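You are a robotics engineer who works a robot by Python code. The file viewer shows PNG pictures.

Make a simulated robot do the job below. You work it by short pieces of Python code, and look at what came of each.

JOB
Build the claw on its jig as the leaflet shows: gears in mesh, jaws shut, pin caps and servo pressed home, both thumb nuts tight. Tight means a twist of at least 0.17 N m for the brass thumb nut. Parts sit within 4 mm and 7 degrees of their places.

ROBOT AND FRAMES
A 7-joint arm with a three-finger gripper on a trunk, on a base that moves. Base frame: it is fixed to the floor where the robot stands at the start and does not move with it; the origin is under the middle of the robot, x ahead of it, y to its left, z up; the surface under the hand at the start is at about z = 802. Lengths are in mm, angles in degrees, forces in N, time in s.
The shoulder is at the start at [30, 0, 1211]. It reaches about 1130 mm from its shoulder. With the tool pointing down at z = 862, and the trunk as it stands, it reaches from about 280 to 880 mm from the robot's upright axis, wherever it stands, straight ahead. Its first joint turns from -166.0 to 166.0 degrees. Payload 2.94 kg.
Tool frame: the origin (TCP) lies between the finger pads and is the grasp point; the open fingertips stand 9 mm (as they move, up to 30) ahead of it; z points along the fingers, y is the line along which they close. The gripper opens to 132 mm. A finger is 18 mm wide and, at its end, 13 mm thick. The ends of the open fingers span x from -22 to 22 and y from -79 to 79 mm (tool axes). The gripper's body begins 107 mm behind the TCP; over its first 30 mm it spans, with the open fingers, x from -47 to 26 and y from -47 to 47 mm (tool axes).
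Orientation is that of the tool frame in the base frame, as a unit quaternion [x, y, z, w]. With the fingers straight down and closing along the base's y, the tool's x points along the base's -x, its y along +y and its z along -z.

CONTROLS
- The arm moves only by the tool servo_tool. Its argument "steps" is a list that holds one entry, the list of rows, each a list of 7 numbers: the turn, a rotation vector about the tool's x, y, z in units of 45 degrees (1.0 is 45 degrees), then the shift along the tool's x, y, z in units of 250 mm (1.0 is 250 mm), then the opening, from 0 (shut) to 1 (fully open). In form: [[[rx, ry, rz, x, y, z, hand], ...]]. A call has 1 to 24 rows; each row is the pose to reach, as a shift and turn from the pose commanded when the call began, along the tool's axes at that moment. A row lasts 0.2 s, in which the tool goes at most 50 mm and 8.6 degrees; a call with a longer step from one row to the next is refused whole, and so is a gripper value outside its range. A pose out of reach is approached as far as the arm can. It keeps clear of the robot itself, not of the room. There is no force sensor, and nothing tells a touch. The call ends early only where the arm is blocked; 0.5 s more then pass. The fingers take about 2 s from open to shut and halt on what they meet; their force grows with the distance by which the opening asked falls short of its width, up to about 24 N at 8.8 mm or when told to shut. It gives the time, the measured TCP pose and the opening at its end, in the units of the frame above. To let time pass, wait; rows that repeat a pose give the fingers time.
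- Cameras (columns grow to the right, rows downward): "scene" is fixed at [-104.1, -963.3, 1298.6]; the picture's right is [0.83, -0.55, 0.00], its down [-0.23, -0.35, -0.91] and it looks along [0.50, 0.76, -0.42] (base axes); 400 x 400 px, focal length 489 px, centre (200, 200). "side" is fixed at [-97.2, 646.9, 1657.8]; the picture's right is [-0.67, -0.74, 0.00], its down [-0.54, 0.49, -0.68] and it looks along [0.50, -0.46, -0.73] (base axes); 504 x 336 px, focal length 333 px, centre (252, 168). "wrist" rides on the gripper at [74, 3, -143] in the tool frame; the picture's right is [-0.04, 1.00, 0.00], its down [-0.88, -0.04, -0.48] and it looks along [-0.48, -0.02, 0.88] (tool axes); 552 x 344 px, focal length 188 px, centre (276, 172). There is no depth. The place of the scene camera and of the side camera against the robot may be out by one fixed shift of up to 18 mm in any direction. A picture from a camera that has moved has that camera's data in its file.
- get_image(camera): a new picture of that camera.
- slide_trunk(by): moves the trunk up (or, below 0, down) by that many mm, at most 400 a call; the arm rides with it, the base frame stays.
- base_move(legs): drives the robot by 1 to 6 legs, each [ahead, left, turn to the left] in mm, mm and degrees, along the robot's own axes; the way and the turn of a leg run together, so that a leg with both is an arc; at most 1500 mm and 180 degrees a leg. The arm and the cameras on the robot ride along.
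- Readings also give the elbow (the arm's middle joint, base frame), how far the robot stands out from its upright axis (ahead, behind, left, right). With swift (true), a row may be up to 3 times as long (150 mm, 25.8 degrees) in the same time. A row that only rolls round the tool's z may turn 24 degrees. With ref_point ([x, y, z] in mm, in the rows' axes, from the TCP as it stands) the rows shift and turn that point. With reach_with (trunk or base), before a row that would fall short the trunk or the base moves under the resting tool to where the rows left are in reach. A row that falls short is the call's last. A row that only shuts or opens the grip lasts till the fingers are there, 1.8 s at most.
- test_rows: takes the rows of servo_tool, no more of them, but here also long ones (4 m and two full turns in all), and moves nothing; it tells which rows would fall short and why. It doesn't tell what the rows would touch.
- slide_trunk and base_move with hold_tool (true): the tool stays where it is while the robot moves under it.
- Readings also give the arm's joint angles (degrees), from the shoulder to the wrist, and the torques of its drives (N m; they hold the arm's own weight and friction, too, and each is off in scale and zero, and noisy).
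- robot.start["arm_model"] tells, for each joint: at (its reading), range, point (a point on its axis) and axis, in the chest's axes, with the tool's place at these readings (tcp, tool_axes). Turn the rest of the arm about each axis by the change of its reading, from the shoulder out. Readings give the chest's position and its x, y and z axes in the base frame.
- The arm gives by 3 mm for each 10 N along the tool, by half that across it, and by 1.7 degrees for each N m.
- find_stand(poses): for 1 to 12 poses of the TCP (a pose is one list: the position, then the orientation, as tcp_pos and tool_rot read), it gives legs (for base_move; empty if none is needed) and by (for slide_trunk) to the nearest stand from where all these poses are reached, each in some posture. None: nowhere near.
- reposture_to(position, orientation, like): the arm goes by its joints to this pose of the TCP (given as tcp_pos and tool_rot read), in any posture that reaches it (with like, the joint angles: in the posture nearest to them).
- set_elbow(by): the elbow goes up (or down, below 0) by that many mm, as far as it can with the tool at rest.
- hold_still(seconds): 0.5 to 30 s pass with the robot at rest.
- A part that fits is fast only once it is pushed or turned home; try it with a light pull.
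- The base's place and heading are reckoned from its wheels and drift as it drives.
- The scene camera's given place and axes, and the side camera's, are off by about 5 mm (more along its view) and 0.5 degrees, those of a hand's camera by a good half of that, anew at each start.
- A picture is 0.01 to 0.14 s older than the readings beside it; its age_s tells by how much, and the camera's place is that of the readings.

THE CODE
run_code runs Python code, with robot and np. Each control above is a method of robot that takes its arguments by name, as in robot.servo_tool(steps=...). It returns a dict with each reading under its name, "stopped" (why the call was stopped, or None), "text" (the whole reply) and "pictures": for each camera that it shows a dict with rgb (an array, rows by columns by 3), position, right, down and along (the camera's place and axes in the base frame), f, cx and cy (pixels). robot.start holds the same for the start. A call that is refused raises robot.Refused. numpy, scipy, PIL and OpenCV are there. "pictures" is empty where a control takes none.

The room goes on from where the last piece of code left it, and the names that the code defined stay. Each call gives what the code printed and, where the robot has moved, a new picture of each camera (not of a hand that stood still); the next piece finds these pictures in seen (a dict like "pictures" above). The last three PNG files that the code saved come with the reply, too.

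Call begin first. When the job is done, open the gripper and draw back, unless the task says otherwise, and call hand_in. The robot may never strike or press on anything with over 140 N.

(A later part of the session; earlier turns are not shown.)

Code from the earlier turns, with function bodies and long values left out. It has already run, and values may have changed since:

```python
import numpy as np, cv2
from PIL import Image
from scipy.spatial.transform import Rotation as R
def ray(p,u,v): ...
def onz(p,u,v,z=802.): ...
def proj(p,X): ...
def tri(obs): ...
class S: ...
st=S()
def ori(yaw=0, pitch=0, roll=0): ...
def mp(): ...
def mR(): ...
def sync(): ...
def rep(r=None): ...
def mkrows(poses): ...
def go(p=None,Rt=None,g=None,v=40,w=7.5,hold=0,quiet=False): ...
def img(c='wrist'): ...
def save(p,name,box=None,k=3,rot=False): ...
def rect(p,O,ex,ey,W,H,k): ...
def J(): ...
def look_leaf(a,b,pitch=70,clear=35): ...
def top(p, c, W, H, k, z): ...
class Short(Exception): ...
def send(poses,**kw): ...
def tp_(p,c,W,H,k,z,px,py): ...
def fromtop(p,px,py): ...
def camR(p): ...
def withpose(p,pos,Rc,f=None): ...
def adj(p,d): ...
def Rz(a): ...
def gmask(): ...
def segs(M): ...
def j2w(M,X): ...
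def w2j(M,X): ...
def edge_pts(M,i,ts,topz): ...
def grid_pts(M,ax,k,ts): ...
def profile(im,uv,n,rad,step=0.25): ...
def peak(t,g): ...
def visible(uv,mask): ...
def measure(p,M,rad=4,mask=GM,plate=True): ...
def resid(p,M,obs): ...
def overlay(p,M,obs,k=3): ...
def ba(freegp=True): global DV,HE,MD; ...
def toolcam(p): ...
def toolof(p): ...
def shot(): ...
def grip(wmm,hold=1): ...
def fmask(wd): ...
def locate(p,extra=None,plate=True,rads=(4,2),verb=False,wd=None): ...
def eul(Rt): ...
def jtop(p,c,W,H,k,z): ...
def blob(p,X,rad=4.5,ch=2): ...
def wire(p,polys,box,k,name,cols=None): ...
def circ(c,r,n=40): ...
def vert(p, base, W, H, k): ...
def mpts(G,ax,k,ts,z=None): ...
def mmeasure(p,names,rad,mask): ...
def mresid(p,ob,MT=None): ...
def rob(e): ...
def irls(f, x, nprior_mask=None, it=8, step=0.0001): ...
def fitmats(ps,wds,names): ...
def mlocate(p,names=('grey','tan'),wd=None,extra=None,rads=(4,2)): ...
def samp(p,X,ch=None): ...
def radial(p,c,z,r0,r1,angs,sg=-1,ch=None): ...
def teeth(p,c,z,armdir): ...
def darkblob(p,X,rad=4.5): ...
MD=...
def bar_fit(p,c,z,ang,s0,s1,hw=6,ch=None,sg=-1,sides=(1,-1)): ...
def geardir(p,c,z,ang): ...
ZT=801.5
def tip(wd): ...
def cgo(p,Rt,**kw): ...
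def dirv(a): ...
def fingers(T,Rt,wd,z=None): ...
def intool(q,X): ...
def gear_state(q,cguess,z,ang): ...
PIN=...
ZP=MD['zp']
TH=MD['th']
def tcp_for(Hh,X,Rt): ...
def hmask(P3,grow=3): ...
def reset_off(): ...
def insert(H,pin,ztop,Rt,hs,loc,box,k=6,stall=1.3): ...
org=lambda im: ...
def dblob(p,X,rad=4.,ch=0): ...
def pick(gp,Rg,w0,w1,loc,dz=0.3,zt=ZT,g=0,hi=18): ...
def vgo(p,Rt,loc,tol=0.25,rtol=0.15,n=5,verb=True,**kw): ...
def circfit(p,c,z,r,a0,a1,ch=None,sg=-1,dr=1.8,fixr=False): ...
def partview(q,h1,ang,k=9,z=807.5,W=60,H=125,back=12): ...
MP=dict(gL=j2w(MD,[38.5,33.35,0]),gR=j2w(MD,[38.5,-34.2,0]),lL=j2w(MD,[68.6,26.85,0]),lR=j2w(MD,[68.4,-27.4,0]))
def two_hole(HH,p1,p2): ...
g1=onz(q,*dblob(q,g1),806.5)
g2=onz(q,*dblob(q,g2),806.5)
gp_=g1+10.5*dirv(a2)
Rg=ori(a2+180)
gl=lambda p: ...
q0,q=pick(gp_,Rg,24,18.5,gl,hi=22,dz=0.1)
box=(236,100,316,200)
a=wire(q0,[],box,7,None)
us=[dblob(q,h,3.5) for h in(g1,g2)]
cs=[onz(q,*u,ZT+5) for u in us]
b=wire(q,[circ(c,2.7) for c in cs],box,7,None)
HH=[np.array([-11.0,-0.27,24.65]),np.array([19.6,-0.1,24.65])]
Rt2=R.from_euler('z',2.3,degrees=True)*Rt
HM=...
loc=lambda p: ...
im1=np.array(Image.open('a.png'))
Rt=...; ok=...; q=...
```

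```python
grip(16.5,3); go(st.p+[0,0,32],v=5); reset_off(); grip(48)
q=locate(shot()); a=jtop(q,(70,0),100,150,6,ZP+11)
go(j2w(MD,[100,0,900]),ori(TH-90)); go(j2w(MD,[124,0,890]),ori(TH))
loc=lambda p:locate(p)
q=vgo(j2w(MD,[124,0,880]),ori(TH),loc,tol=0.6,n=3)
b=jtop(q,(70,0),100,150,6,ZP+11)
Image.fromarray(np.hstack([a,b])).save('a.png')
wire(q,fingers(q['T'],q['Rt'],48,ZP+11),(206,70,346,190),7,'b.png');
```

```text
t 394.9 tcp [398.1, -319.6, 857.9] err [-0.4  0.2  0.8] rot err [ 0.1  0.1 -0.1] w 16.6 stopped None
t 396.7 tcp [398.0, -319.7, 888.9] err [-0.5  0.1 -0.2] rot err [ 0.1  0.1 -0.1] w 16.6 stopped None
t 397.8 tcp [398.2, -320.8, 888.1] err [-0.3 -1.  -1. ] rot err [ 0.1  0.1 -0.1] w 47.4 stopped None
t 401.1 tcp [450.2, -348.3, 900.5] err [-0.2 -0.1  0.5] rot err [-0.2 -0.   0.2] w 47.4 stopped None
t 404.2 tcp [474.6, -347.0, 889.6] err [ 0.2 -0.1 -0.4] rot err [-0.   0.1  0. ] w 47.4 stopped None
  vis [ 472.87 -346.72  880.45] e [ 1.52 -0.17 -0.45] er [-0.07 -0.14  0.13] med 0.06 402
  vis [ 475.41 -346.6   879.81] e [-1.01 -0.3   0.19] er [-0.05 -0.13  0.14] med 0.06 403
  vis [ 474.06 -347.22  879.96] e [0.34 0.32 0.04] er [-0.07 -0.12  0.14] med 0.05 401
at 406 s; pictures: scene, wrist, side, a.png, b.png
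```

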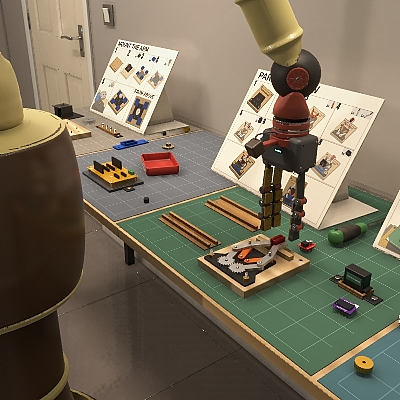

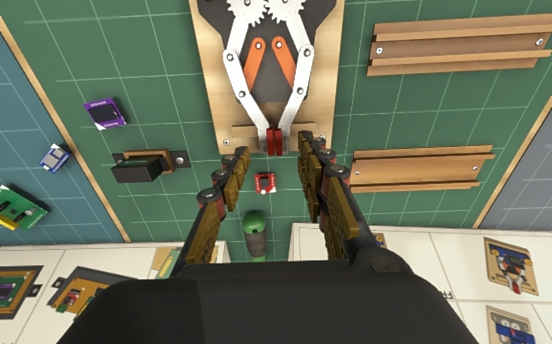

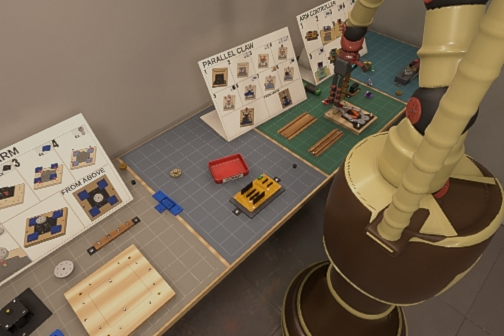

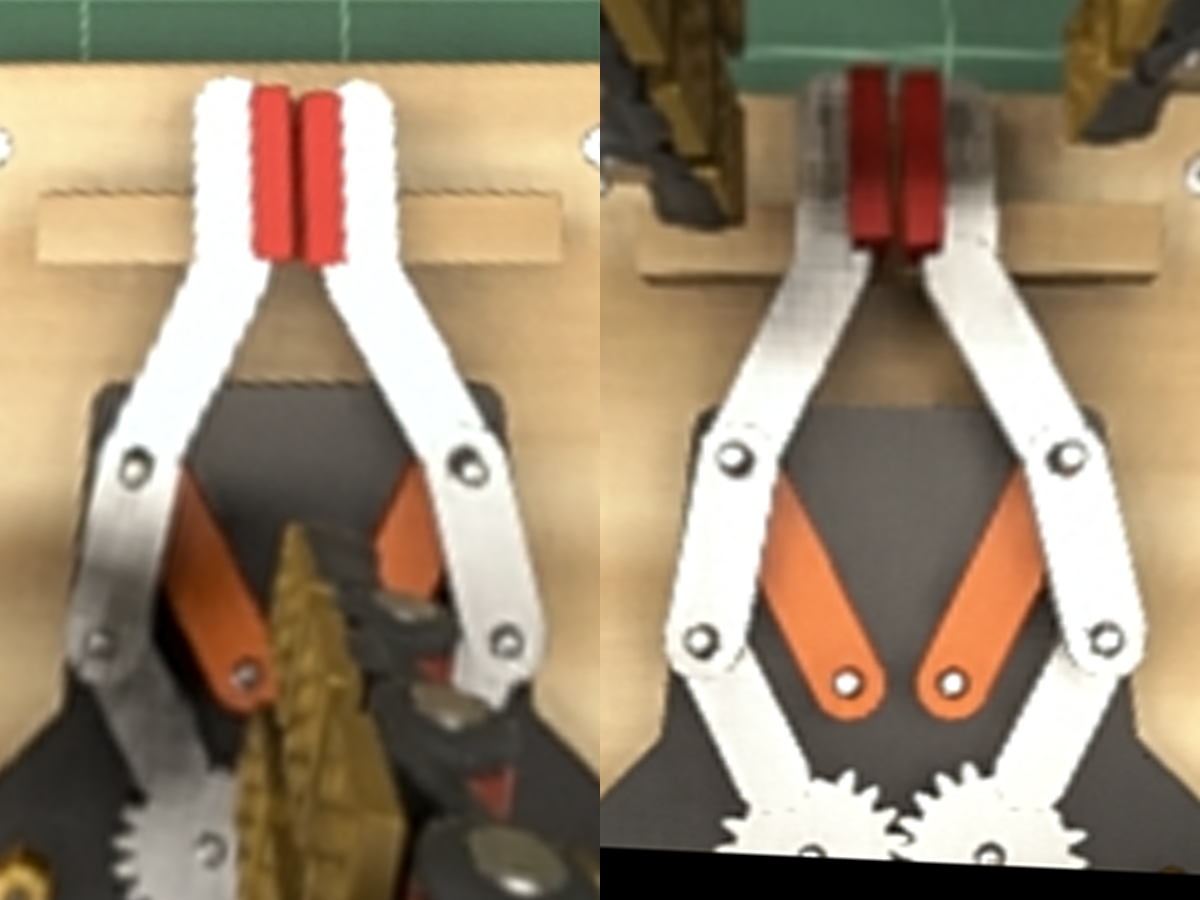

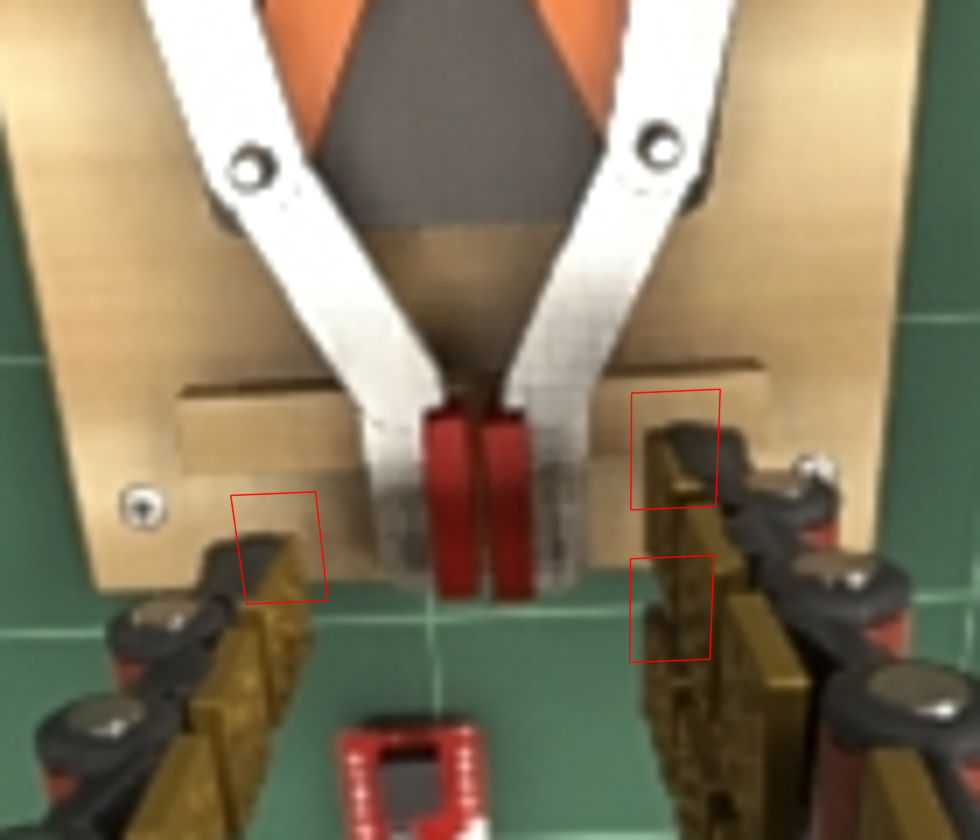

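```python
def pinch():
    q=vgo(j2w(MD,[124,0.2,ZP+6+1.3+tip(40)]),ori(TH),loc,tol=0.5,n=3,v=6)
    ims=[wire(q,[],(236,110,316,200),5,None)]
    for wv in (36,32.5,29):
        grip(wv,3); q=loc(shot()); ims.append(wire(q,[],(236,110,316,200),5,None))
    grip(44,3); go(st.p+[0,0,25],v=6)
    Image.fromarray(np.hstack(ims)).save('a.png')
pinch()
reset_off()
go(j2w(MD,[140,0,885]),ori(TH),hold=1); q=locate(shot()); a=jtop(q,(85,0),100,120,7,ZP+11)
go(j2w(MD,[100,0,895]),ori(TH-90));go(j2w(MD,[45,5,885]),ori(TH-180),hold=1); q=locate(shot()); b=jtop(q,(85,0),100,120,7,ZP+11)
Image.fromarray(np.hstack([a,b])).save('b.png')
```

```text
vis [ 474.72 -346.73  860.25] e [-0.34  0.03 -0.27] er [-0.06 -0.13  0.13] med 0.06 384
t 409.2 tcp [475.2, -347.2, 860.4] err [ 0.2 -0.2  0.7] rot err [ 0.1  0.2 -0.1] w 35.5 stopped None
t 410.2 tcp [475.2, -346.8, 859.7] err [ 0.2  0.2 -0. ] rot err [-0.1 -0.1 -0.1] w 32.3 stopped None
t 411.2 tcp [475.3, -347.1, 860.0] err [ 0.3 -0.1  0.3] rot err [0.1 0.  0. ] w 31.3 stopped None
t 412.4 tcp [473.6, -347.7, 859.4] err [-1.4 -0.7 -0.3] rot err [0.1 0.  0. ] w 44.0 stopped None
t 413.9 tcp [475.5, -347.3, 885.0] err [ 0.5 -0.3  0.3] rot err [0.1 0.  0. ] w 44.0 stopped None
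t 414.7 tcp [489.1, -346.5, 885.8] err [-1.3 -0.5  0.8] rot err [0.1 0.  0. ] w 44.0 stopped None
t 417.6 tcp [450.8, -348.0, 895.9] err [0.4 0.2 0.9] rot err [ 0.1 -0.1  0. ] w 44.0 stopped None
t 420.6 tcp [393.6, -347.0, 884.5] err [-1.6 -0.9 -0.5] rot err [ 0.3 -0.1  0.1] w 44.0 stopped None
at 421 s; pictures: scene, wrist, side, a.png, b.png
```

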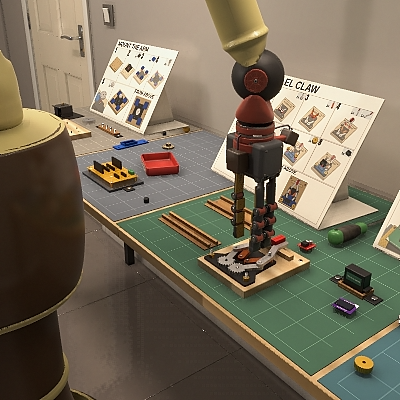

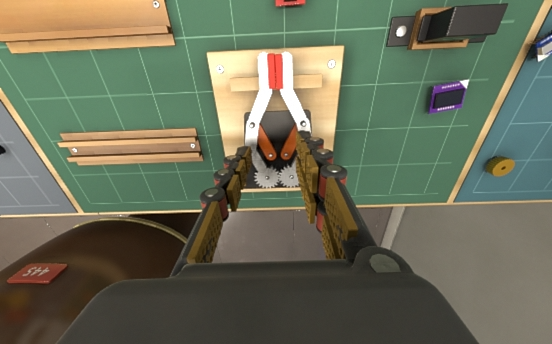

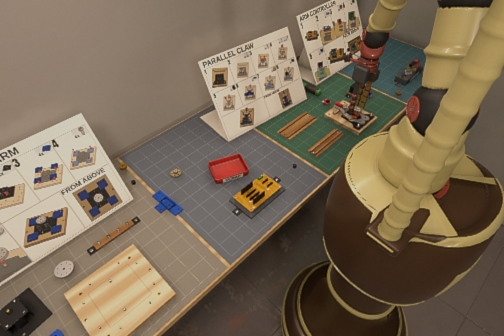

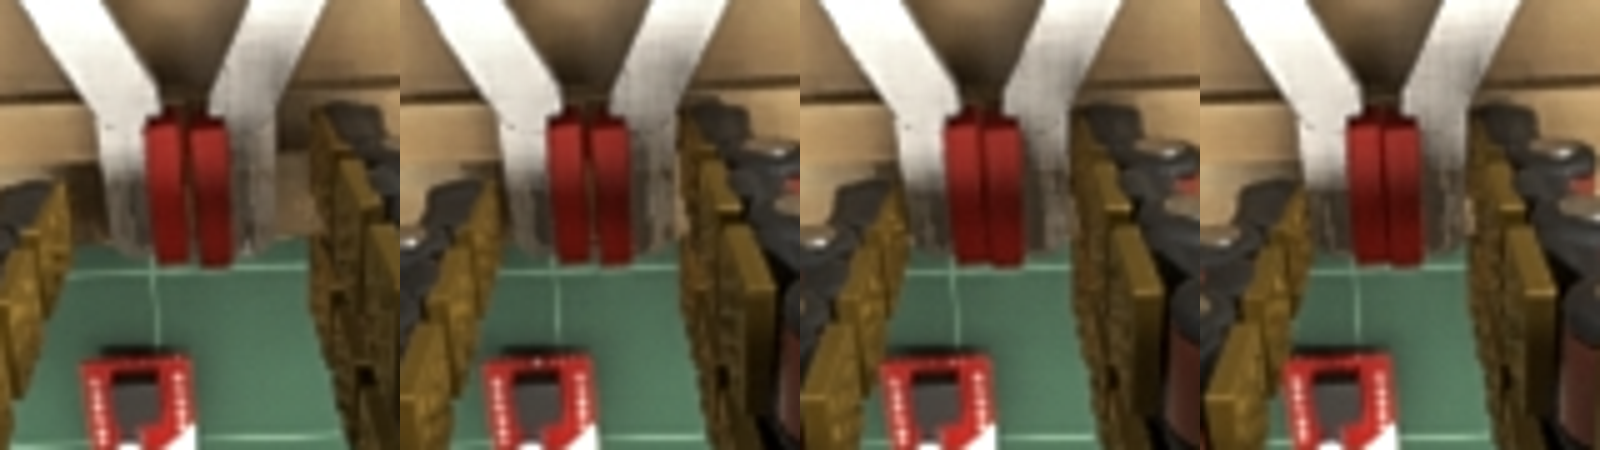

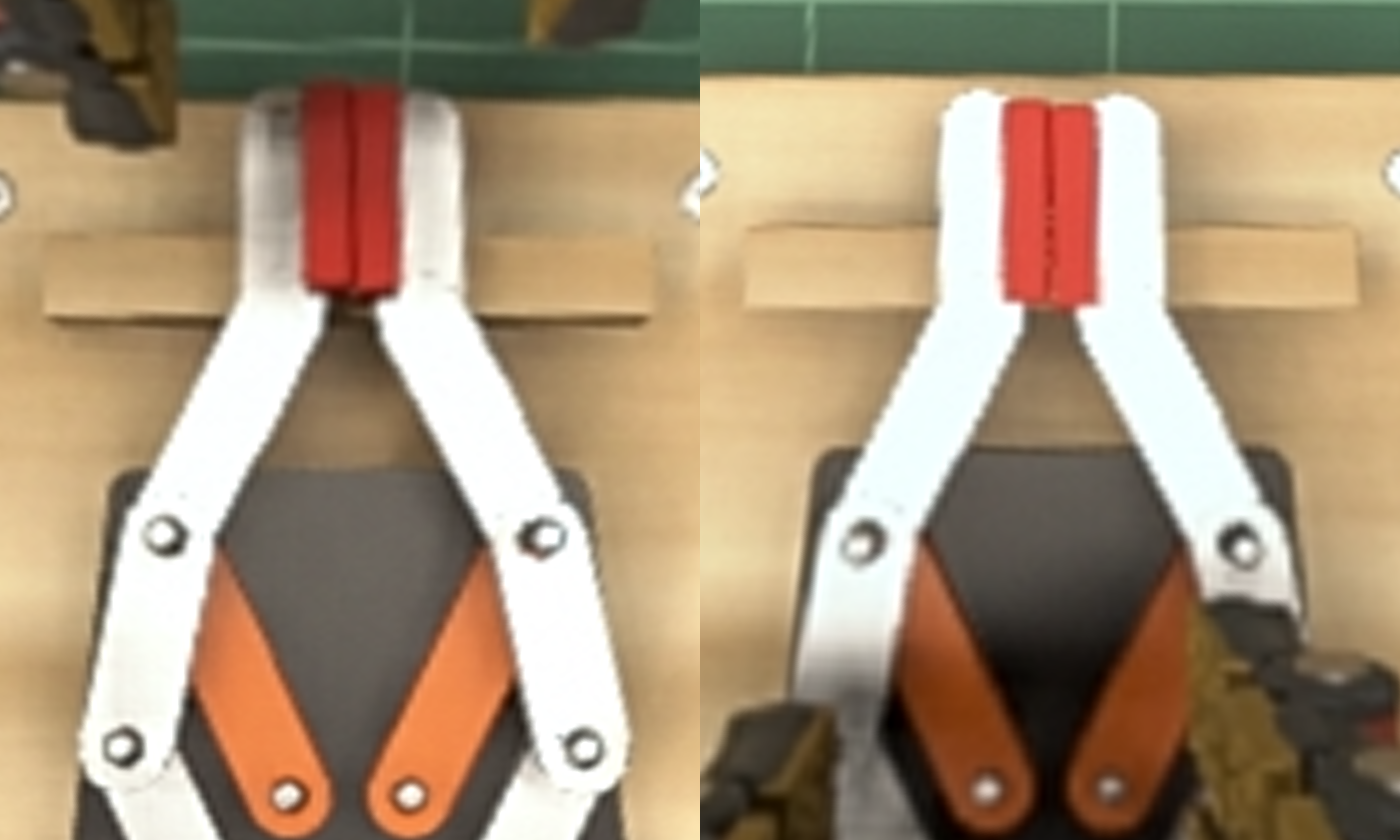

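```python
grip(100)
LV=[]
for pos,yaw in [((45,0),-180),((70,-25),-90),((135,0),0),((90,0),0),((70,25),90)]:
    go(j2w(MD,[*pos,885]),ori(TH+yaw),hold=1,quiet=True); LV.append(locate(shot()))
def linkpins(LV):
    for n,X in dict(lL=(68.6,26.4,840.5),lR=(68.2,-27.3,840.5)).items():
        print(n,[w2j(MD,circfit(p,j2w(MD,X),ZP+11,2.7,0,360,sg=1,fixr=True,dr=1.2)[0])[:2] for p in LV])
Image.fromarray(np.vstack([np.hstack([jtop(q,(68.5,0),80,24,10,z) for z in (ZP+11,840.5)]) for q in LV])).save('a.png')
linkpins(LV)
grip(30)
go((440,-200,940),ori(90)); 
CV=[]
for pos,yaw in [((378,-40,880),90),((378,20,870),90),((440,10,870),0),((400,60,870),-90)]:
    go(pos,ori(yaw),hold=1,quiet=True); CV.append(mlocate(shot(),['grey','green'])); print(J(),CV[-1]['med'],CV[-1]['n'])
Image.fromarray(np.vstack([np.hstack([top(q,(375,11),30,30,12,z) for q in CV]) for z in (ZT,ZT+12)])).save('b.png')
```

```text
t 422.1 tcp [393.8, -347.0, 884.3] err [-1.4 -0.9 -0.7] rot err [ 0.1 -0.2  0.1] w 99.6 stopped None
lL [array([67.92, 26.31]), array([68.8 , 26.01]), array([68.33, 26.19]), array([68.5 , 25.71]), array([68.33, 26.21])]
lR [array([ 67.65, -26.81]), array([ 67.92, -26.74]), array([ 68.01, -26.79]), array([ 68.25, -26.77]), array([ 67.99, -26.55])]
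t 434.6 tcp [419.1, -326.1, 885.5] err [-0.  -1.3  0.5] rot err [0.1 0.1 0. ] w 29.9 stopped None
t 436.0 tcp [438.9, -200.5, 938.4] err [-1.1 -0.5 -1.6] rot err [-0.2 -0.2  0.3] w 29.9 stopped None
[6.7, 7.9, 47.0, 115.7, 0.2, 9.0, -97.2] 0.11324672821678812 213
[-3.1, 9.0, 47.9, 115.1, -0.5, 7.7, -86.7] 0.061084240977164125 240
[-1.5, 13.9, 45.1, 107.1, -0.4, 13.8, 2.0] 0.15359705902606713 371
[-9.2, 10.3, 47.5, 111.3, -0.3, 10.3, 99.6] 0.050990481969362816 356
at 445 s; pictures: scene, wrist, side, a.png, b.png
```

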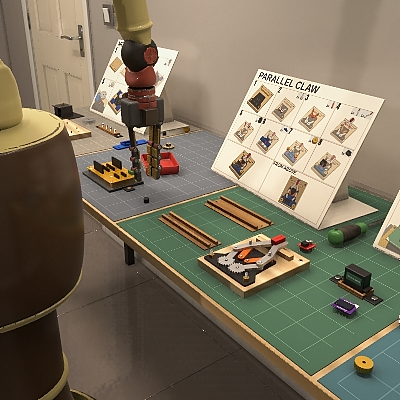

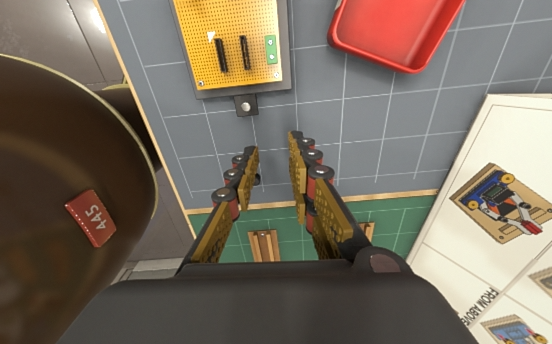

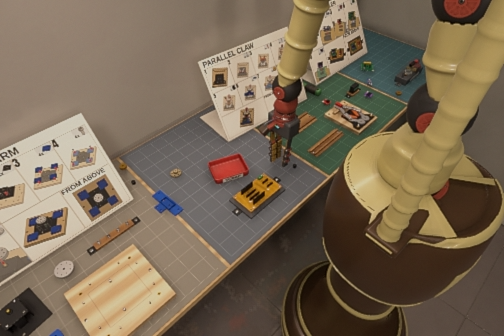

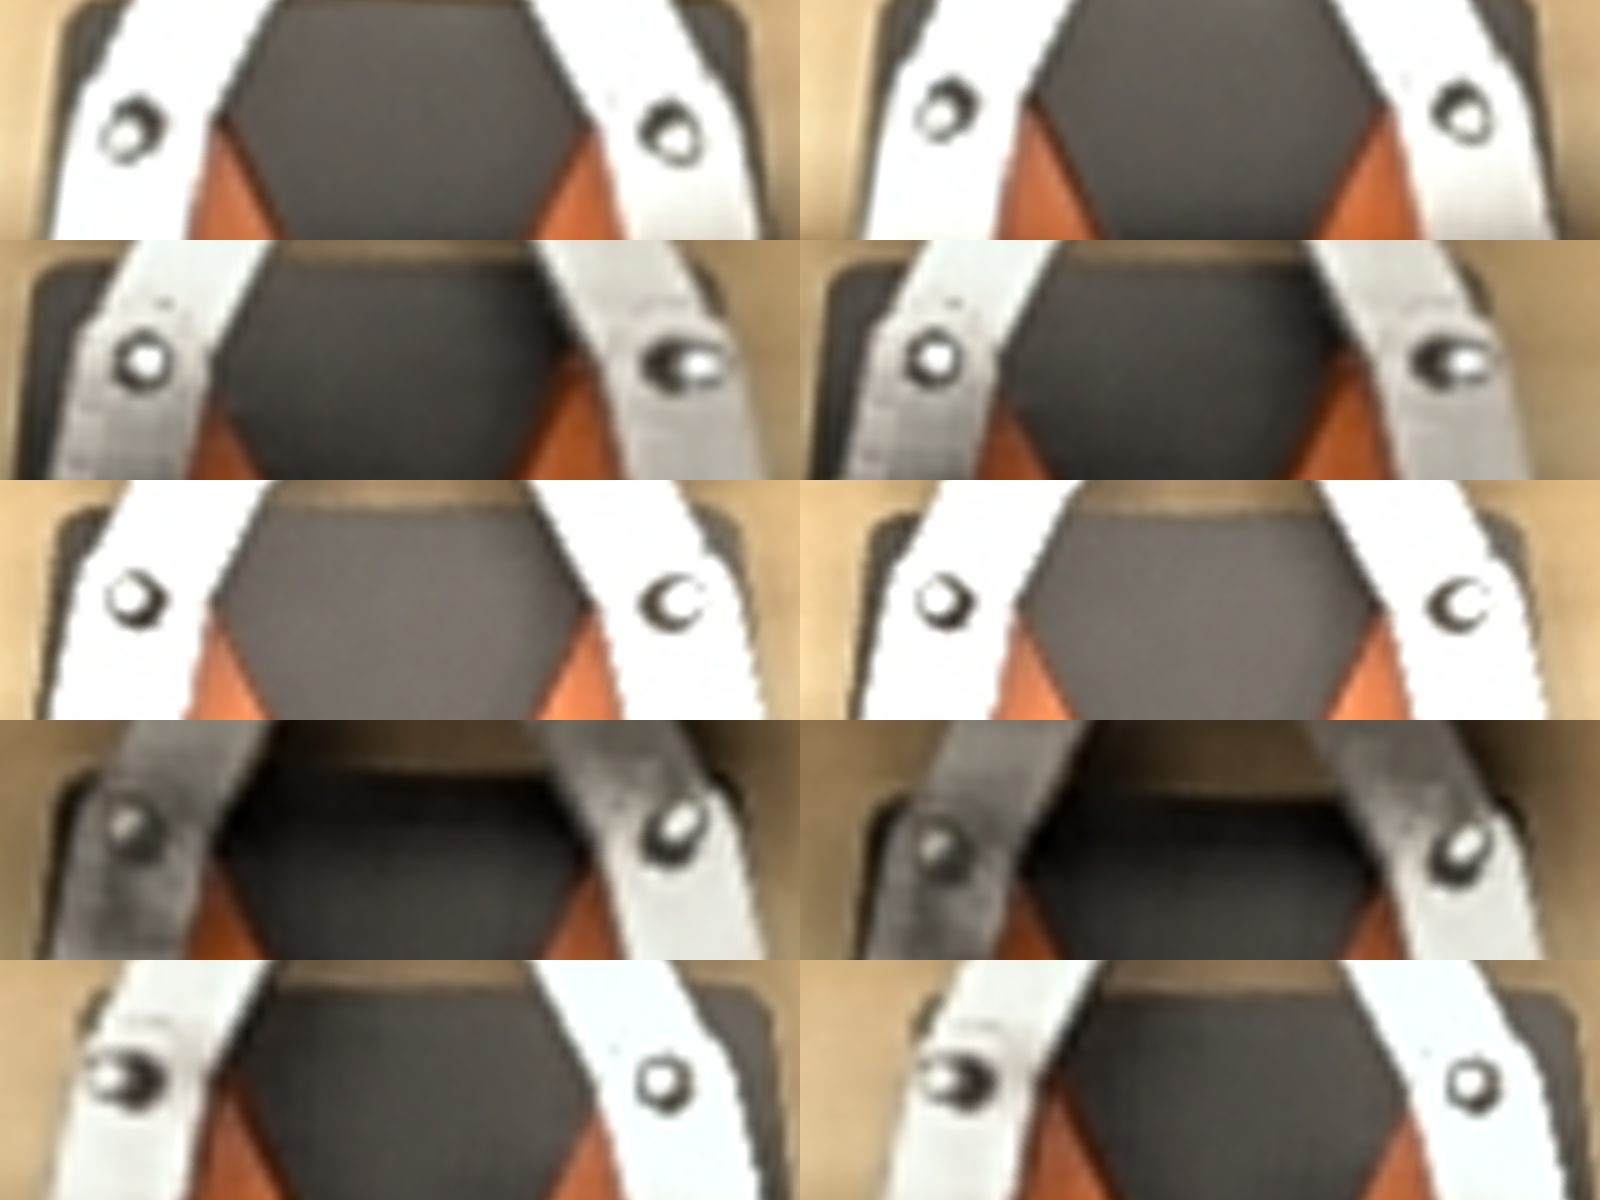

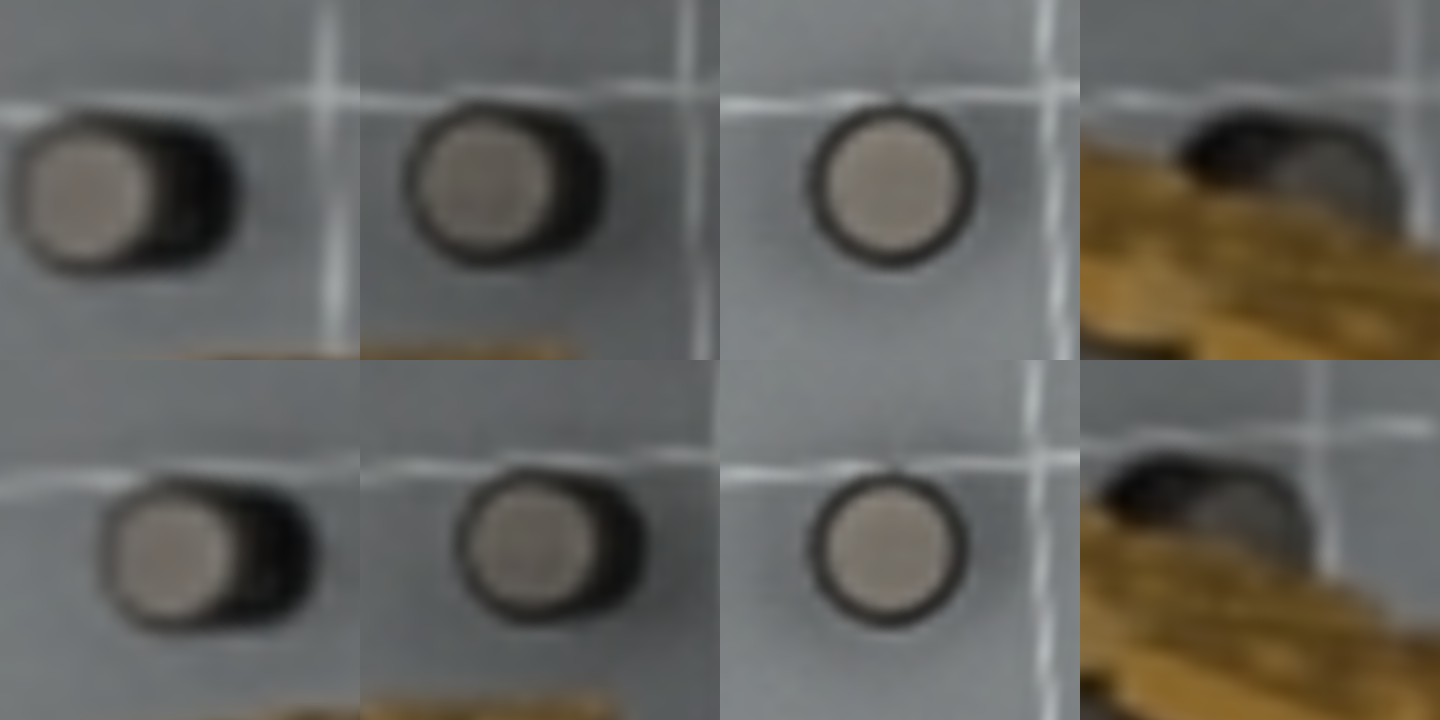

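```python
MP['lL']=j2w(MD,[68.5,26.25,0]);MP['lR']=j2w(MD,[68.25,-26.9,0])
gl=lambda p:mlocate(p,['grey'])
q=gl(CV[2]); c,r,e=circfit(q,(374.2,11.8),ZT+12,5.2,0,360,dr=1.2);print(c,r,e)
c2,r,e=circfit(gl(CV[1]),(374.2,11.8),ZT+12,5.2,0,360,dr=1.2);print(c2,r,e)
reset_off();Rg=ori(0);gp_=c-Rg.apply([0,0.6,0])
go((gp_[0],gp_[1],872),Rg)
q0,q=pick(gp_,Rg,24,20,gl,hi=20,dz=3.5)
c,r,e=circfit(q,c,ZT+12,5.2,0,360,dr=1.2);H=intool(q,c);print(c,r,e,H)
box=(251,130,301,185)
a=wire(q0,[],box,10,None);b=wire(q,[circ(c,5.2)],box,10,None)
go(st.p+[0,0,15],v=10,hold=1)
q=gl(shot());X=q['T']+q['Rt'].apply(H);c,r,e=circfit(q,X,X[2],5.2,0,360,dr=1.2);print(intool(q,c),r,e)
Image.fromarray(np.hstack([a,b,wire(q,[],box,10,None)])).save('a.png')
```

```text
[374.68  11.91 813.5 ] 4.992607753658593 0.0539777486262845
[374.6   11.44 813.5 ] 4.916442462063171 0.14635739460818864
t 448.2 tcp [374.5, 12.1, 871.7] err [-0.2  0.8 -0.3] rot err [0.  0.1 0.2] w 29.9 stopped None
t 449.2 tcp [374.8, 11.8, 873.2] err [0.1 0.5 1.2] rot err [0.  0.2 0.2] w 24.2 stopped None
  vis [374.35  12.99 853.22] e [ 0.33 -1.68 -1.12] er [-0.   -0.29 -0.21] med 0.06 219
  vis [375.22  11.55 851.49] e [-0.54 -0.24  0.61] er [-0.03 -0.33 -0.2 ] med 0.05 215
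  vis [375.36  11.68 851.51] e [-0.68 -0.38  0.59] er [ 0.01 -0.34 -0.21] med 0.06 219
t 452.5 tcp [375.5, 11.5, 852.5] err [0.9 1.7 0.9] rot err [-0.1  0.1  0.1] w 19.8 stopped None
  vis [375.39  11.12 843.67] e [-0.71  0.19 -0.49] er [ 0.06 -0.1  -0.24] med 0.06 204
  vis [375.3   11.1  843.85] e [-0.62  0.2  -0.67] er [ 0.06 -0.13 -0.24] med 0.05 203
  vis [374.2   10.8  843.44] e [ 0.48  0.51 -0.27] er [ 0.06 -0.11 -0.23] med 0.06 209
  vis [374.04  11.43 834.97] e [ 0.64 -0.13  0.2 ] er [ 0.05 -0.18 -0.24] med 0.05 186
  vis [374.97  10.7  834.57] e [-0.29  0.6   0.6 ] er [ 0.   -0.13 -0.22] med 0.05 190
t 457.8 tcp [375.0, 11.6, 834.3] err [ 1.2  1.8 -0.1] rot err [-0.1  0.2  0.1] w 12.0 stopped None
[375.25  10.75 835.29] [-0.08  0.18  0.22]
[373.34  11.31 813.5 ] 4.274776681882867 0.12816476794670073 [ 1.84  0.6  21.8 ]
t 458.6 tcp [372.6, 10.7, 848.9] err [-1.2  0.9 -0.5] rot err [-0.1  0.2  0.1] w 12.0 stopped None
[ 1.93  0.62 21.8 ] 4.1580459107192524 0.13669471032945768
at 459 s; pictures: scene, wrist, side, a.png
```

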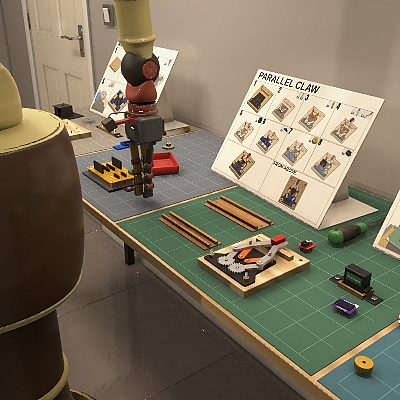

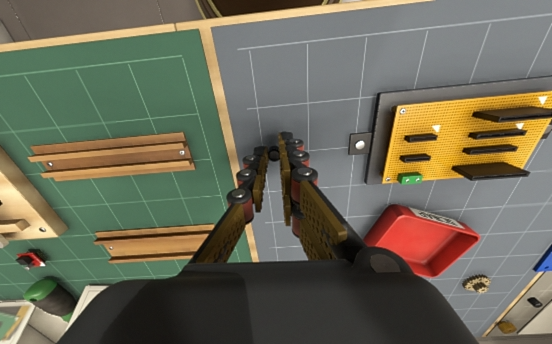

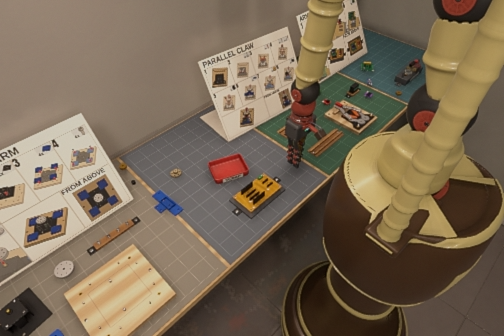

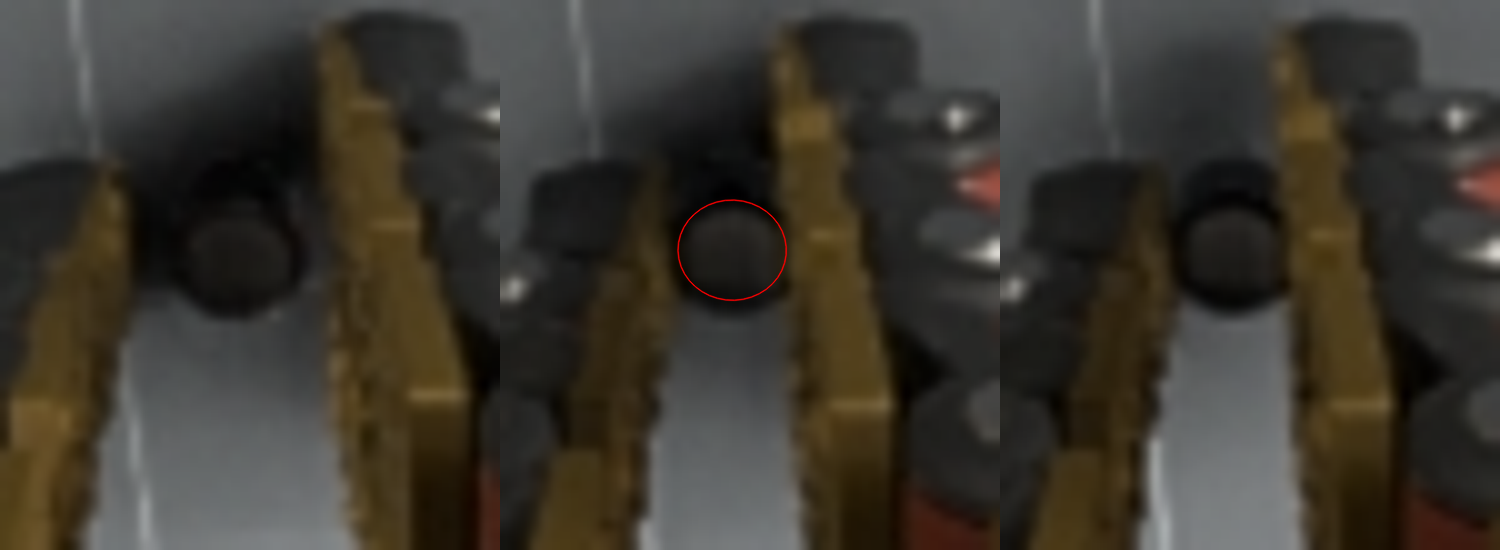

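```python
go(st.p+[0,0,70]); reset_off()
go((450,-200,930),ori(3)); go(j2w(MD,[96,48,885]),ori(TH),hold=1)
p=shot(); t=toolcam(p)
def cyl_fit(t,c0,zt,zb,r):
    # silhouette edges along the tool x: near side of the bottom rim, far side of the top rim
    out=[]
    for z,a0,a1 in((zb,-50,51),(zt,130,231)):
        c,rr,e=circfit(t,c0,z,r,a0,a1,sg=1,fixr=True,dr=2.2); out.append((c,e))
    return out
print(cyl_fit(t,(0.8,0.6),21.8+1.2,21.8+12,6.5))
t2=dict(t);t2['rgb']=(255*(t['rgb']/255.)**0.6).astype(np.uint8)
Image.fromarray(np.hstack([wire(t2,P,(256,135,291,175),18,None) for P in ([],[circ((0.8,0.6,23),6.5),circ((0.8,0.6,33.8),6.5),circ((0.8,0.6,21.8),5)])])).save('a.png')
```

```text
t 459.5 tcp [373.0, 10.9, 919.2] err [-0.8  1.1 -0.2] rot err [-0.1  0.1  0.1] w 12.0 stopped None
t 461.6 tcp [451.0, -200.6, 928.3] err [ 1.  -0.6 -1.7] rot err [-0.1 -0.  -0. ] w 12.0 stopped None
t 462.9 tcp [443.9, -299.4, 885.2] err [0.  1.1 0.2] rot err [0.  0.  0.1] w 12.0 stopped None
[(array([ 0.25,  0.62, 33.8 ]), np.float64(0.11881966155023878)), (array([ 0.78,  1.06, 23.  ]), np.float64(0.1365265137389772))]
at 463 s; pictures: scene, wrist, side, a.png
```

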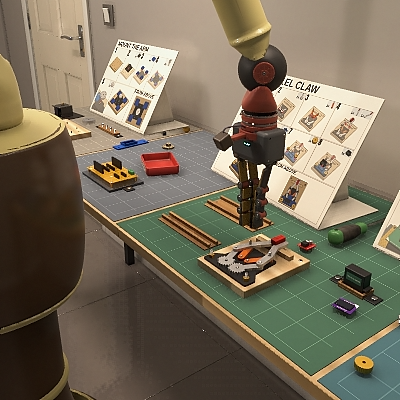

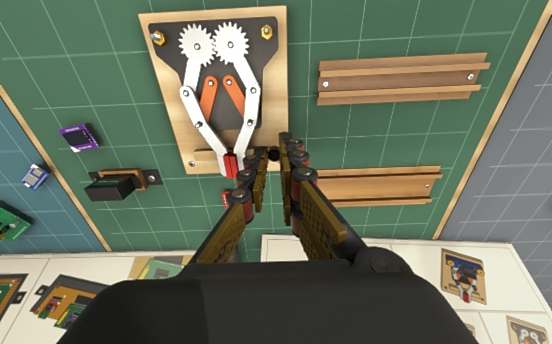

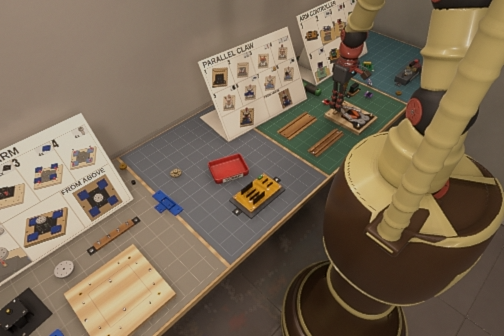

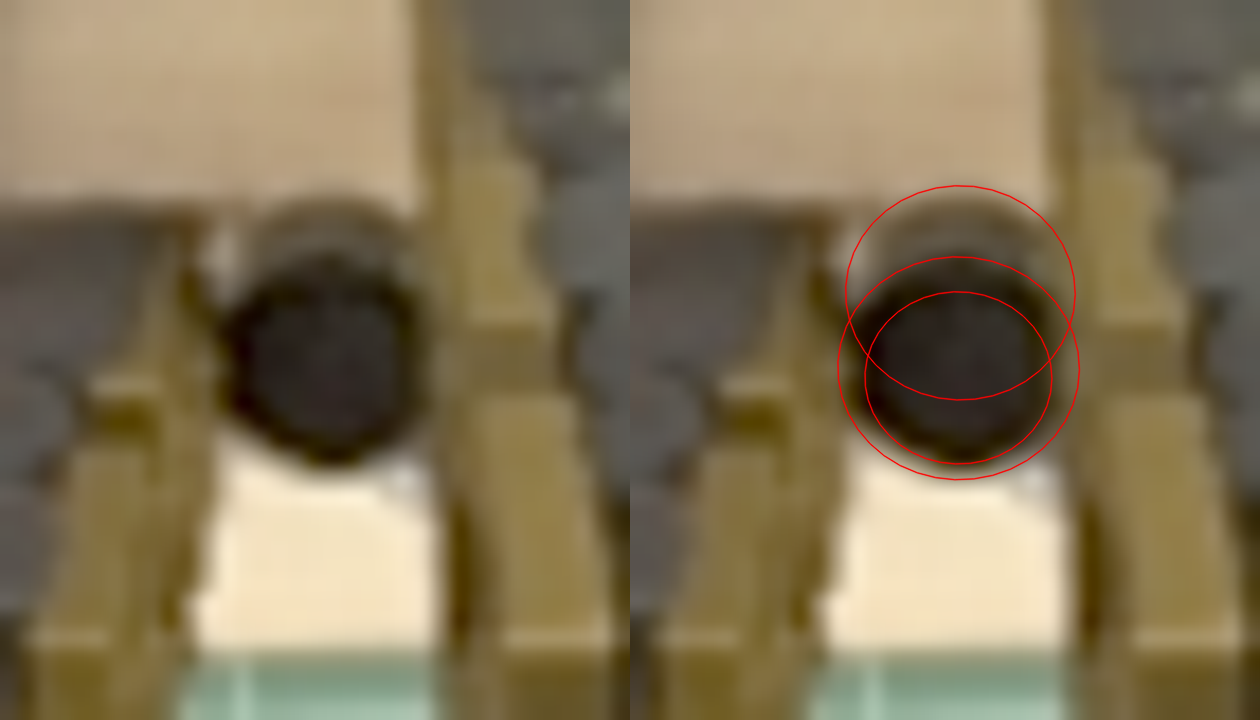

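```python
H=np.array([0.5,0.6,33.8]);ZJ=ZP+11
Rt=ori(TH);loc=lambda p:locate(p)
go(tcp_for(H,MP['lL']+[0,0,ZJ+20],Rt),Rt)
q=vgo(tcp_for(H,MP['lL']+[0,0,ZJ+12.5],Rt),Rt,loc,tol=0.35,n=6)
q,ok=insert(H,MP['lL'],ZJ,Rt,(9.5,7.5,5.5,3.5,1.5,0),loc,(256,130,291,180),k=8,stall=1.5)
```

```text
t 464.1 tcp [415.7, -324.5, 888.2] err [-2.4 -0.3  2.3] rot err [0. 0. 0.] w 12.0 stopped None
  vis [ 417.55 -324.18  878.94] e [ 0.54 -0.06 -0.5 ] er [-0.1  -0.03  0.04] med 0.06 545
  vis [ 417.67 -324.16  878.87] e [ 0.43 -0.07 -0.43] er [-0.11 -0.03  0.03] med 0.06 544
  vis [ 418.37 -323.95  878.2 ] e [-0.27 -0.29  0.24] er [-0.11 -0.03  0.03] med 0.06 546
9.5 hole-pin [ 0.59 -0.58  9.38] eul [0.1  0.01 3.05] [-26.06, -19.36, -5.67] 11.6 med 0.05
7.5 hole-pin [ 0.75 -0.59  6.93] eul [0.13 0.03 3.05] [-25.75, -19.17, -5.29] 11.6 med 0.06
5.5 hole-pin [ 0.22 -0.18  4.89] eul [0.12 0.02 3.04] [-25.05, -18.91, -5.94] 11.6 med 0.06
3.5 hole-pin [1.01 0.34 3.  ] eul [0.11 0.06 3.05] [-25.1, -20.63, -6.75] 11.6 med 0.06
1.5 hole-pin [ 1.   -0.47  1.89] eul [0.08 0.09 3.03] [-25.26, -19.19, -6.12] 11.6 med 0.06
0 hole-pin [ 0.95 -0.42  1.72] eul [0.03 0.01 3.06] [-22.9, -18.39, -4.96] 11.6 med 0.06
stall
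at 471 s; pictures: scene, wrist, side, a.png
```

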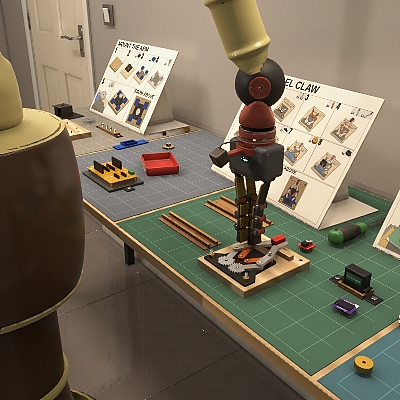

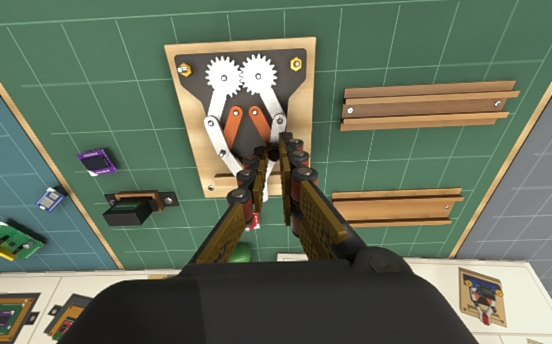

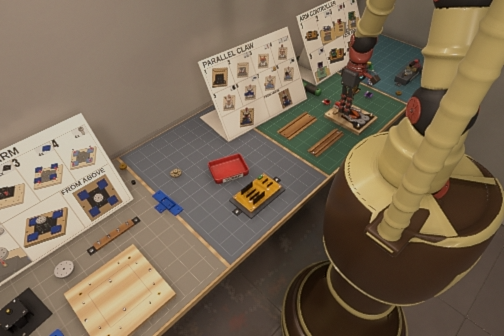

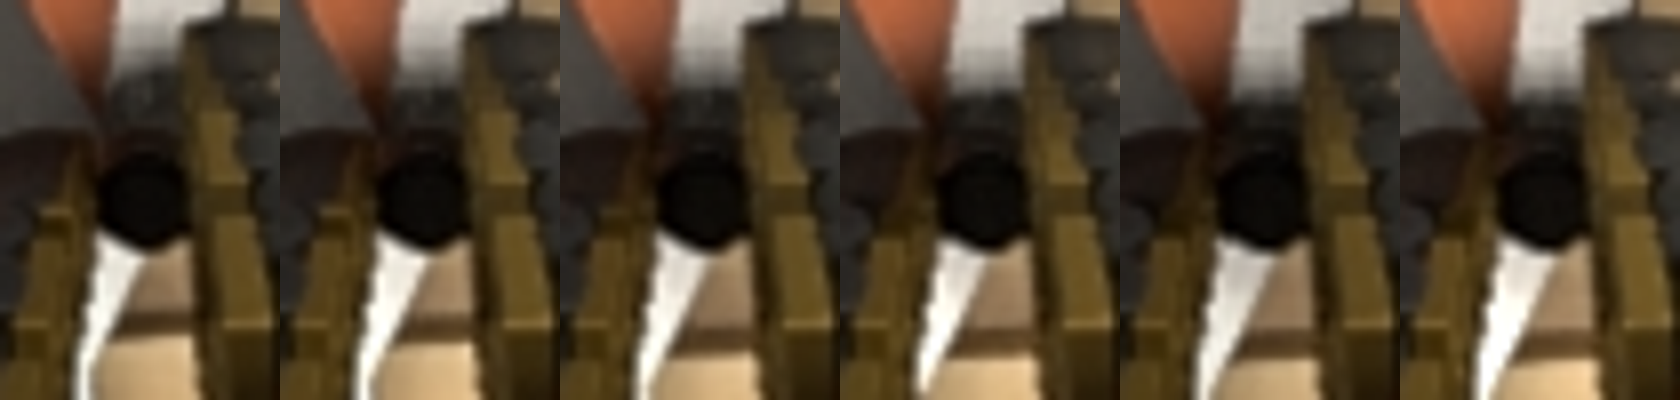

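```python
st.off[:2]+=[-0.4,0.3]
q,ok=insert(H,MP['lL'],ZJ,Rt,(-1.5,-3,-4.5,-6,-7.5),loc,(256,130,291,180),k=8,stall=8.5)
```

```text
-1.5 hole-pin [ 0.96 -0.58  1.54] eul [0.05 0.03 3.05] [-20.84, -16.13, -5.43] 11.6 med 0.06
-3 hole-pin [ 1.05 -0.81  1.45] eul [0.06 0.04 3.02] [-19.31, -15.33, -4.59] 11.6 med 0.06
-4.5 hole-pin [ 1.15 -0.77  1.4 ] eul [-0.1 -0.   3. ] [-18.63, -14.23, -3.31] 11.6 med 0.06
-6 hole-pin [ 1.3  -0.7   1.28] eul [-0.13 -0.02  3.  ] [-15.59, -12.7, -3.8] 11.6 med 0.06
-7.5 hole-pin [ 1.41 -0.7   1.22] eul [-0.14 -0.01  2.98] [-15.13, -11.55, -3.13] 11.6 med 0.06
stall
at 475 s; pictures: scene, wrist, side, a.png
```

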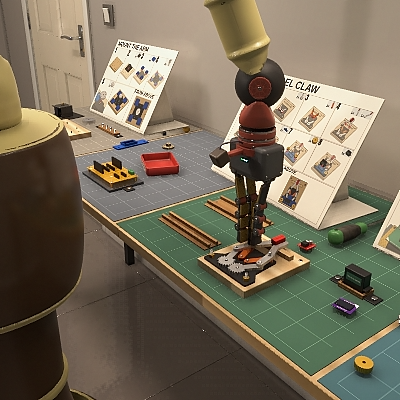

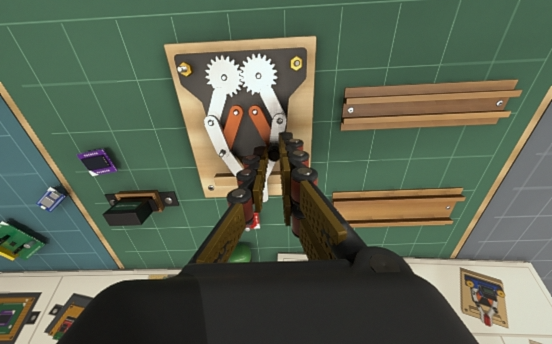

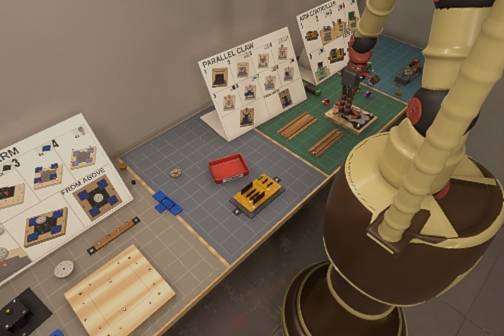

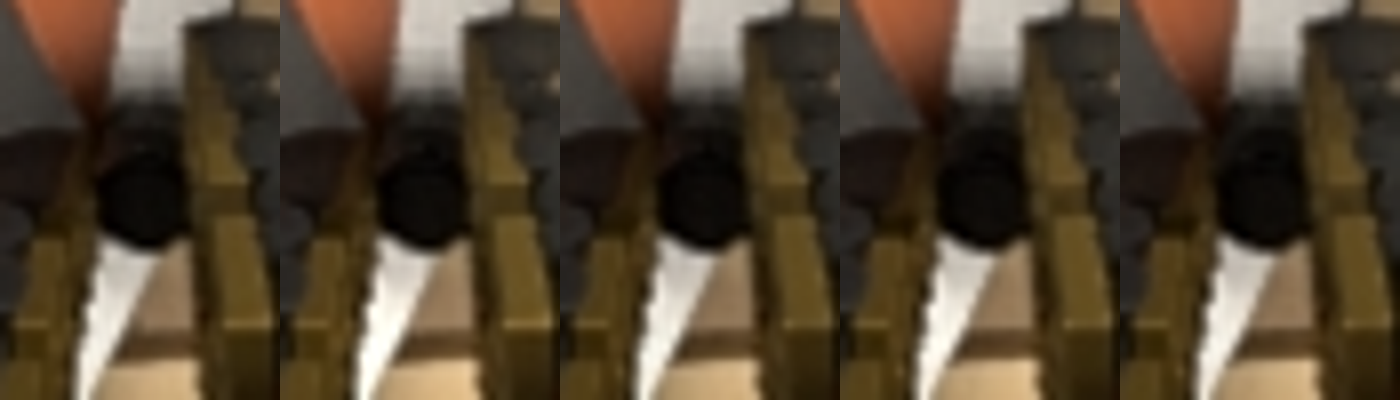

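```python
def pulltest(H,pin,Rt,h0,dh=3.2):
    qs=[]
    for h in (h0,h0+dh,h0):
        cgo(tcp_for(H,pin+[0,0,ZJ+h],Rt),Rt,v=2); q=loc(shot()); X=q['T']+q['Rt'].apply(H); print(h,(X-pin-[0,0,ZJ])@Rz(TH),st.last['joint torques'][1:4]); qs.append(q)
    Image.fromarray(np.hstack([jtop(q,(65,5),90,130,6,ZJ) for q in qs])).save('a.png')
    Image.fromarray(np.hstack([wire(q,[],(236,100,306,230),7,None) for q in qs])).save('b.png')
    return qs
st.off[:2]+=[-0.3,0.3]
qs=pulltest(H,MP['lL'],Rt,1.6)
```

```text
1.6 [0.08 0.59 1.89] [-25.2, -18.16, -4.57]
4.800000000000001 [-0.16  0.65  4.81] [-24.35, -18.57, -4.95]
1.6 [-0.08  0.66  1.7 ] [-24.38, -18.35, -4.73]
at 478 s; pictures: scene, wrist, side, a.png, b.png
```

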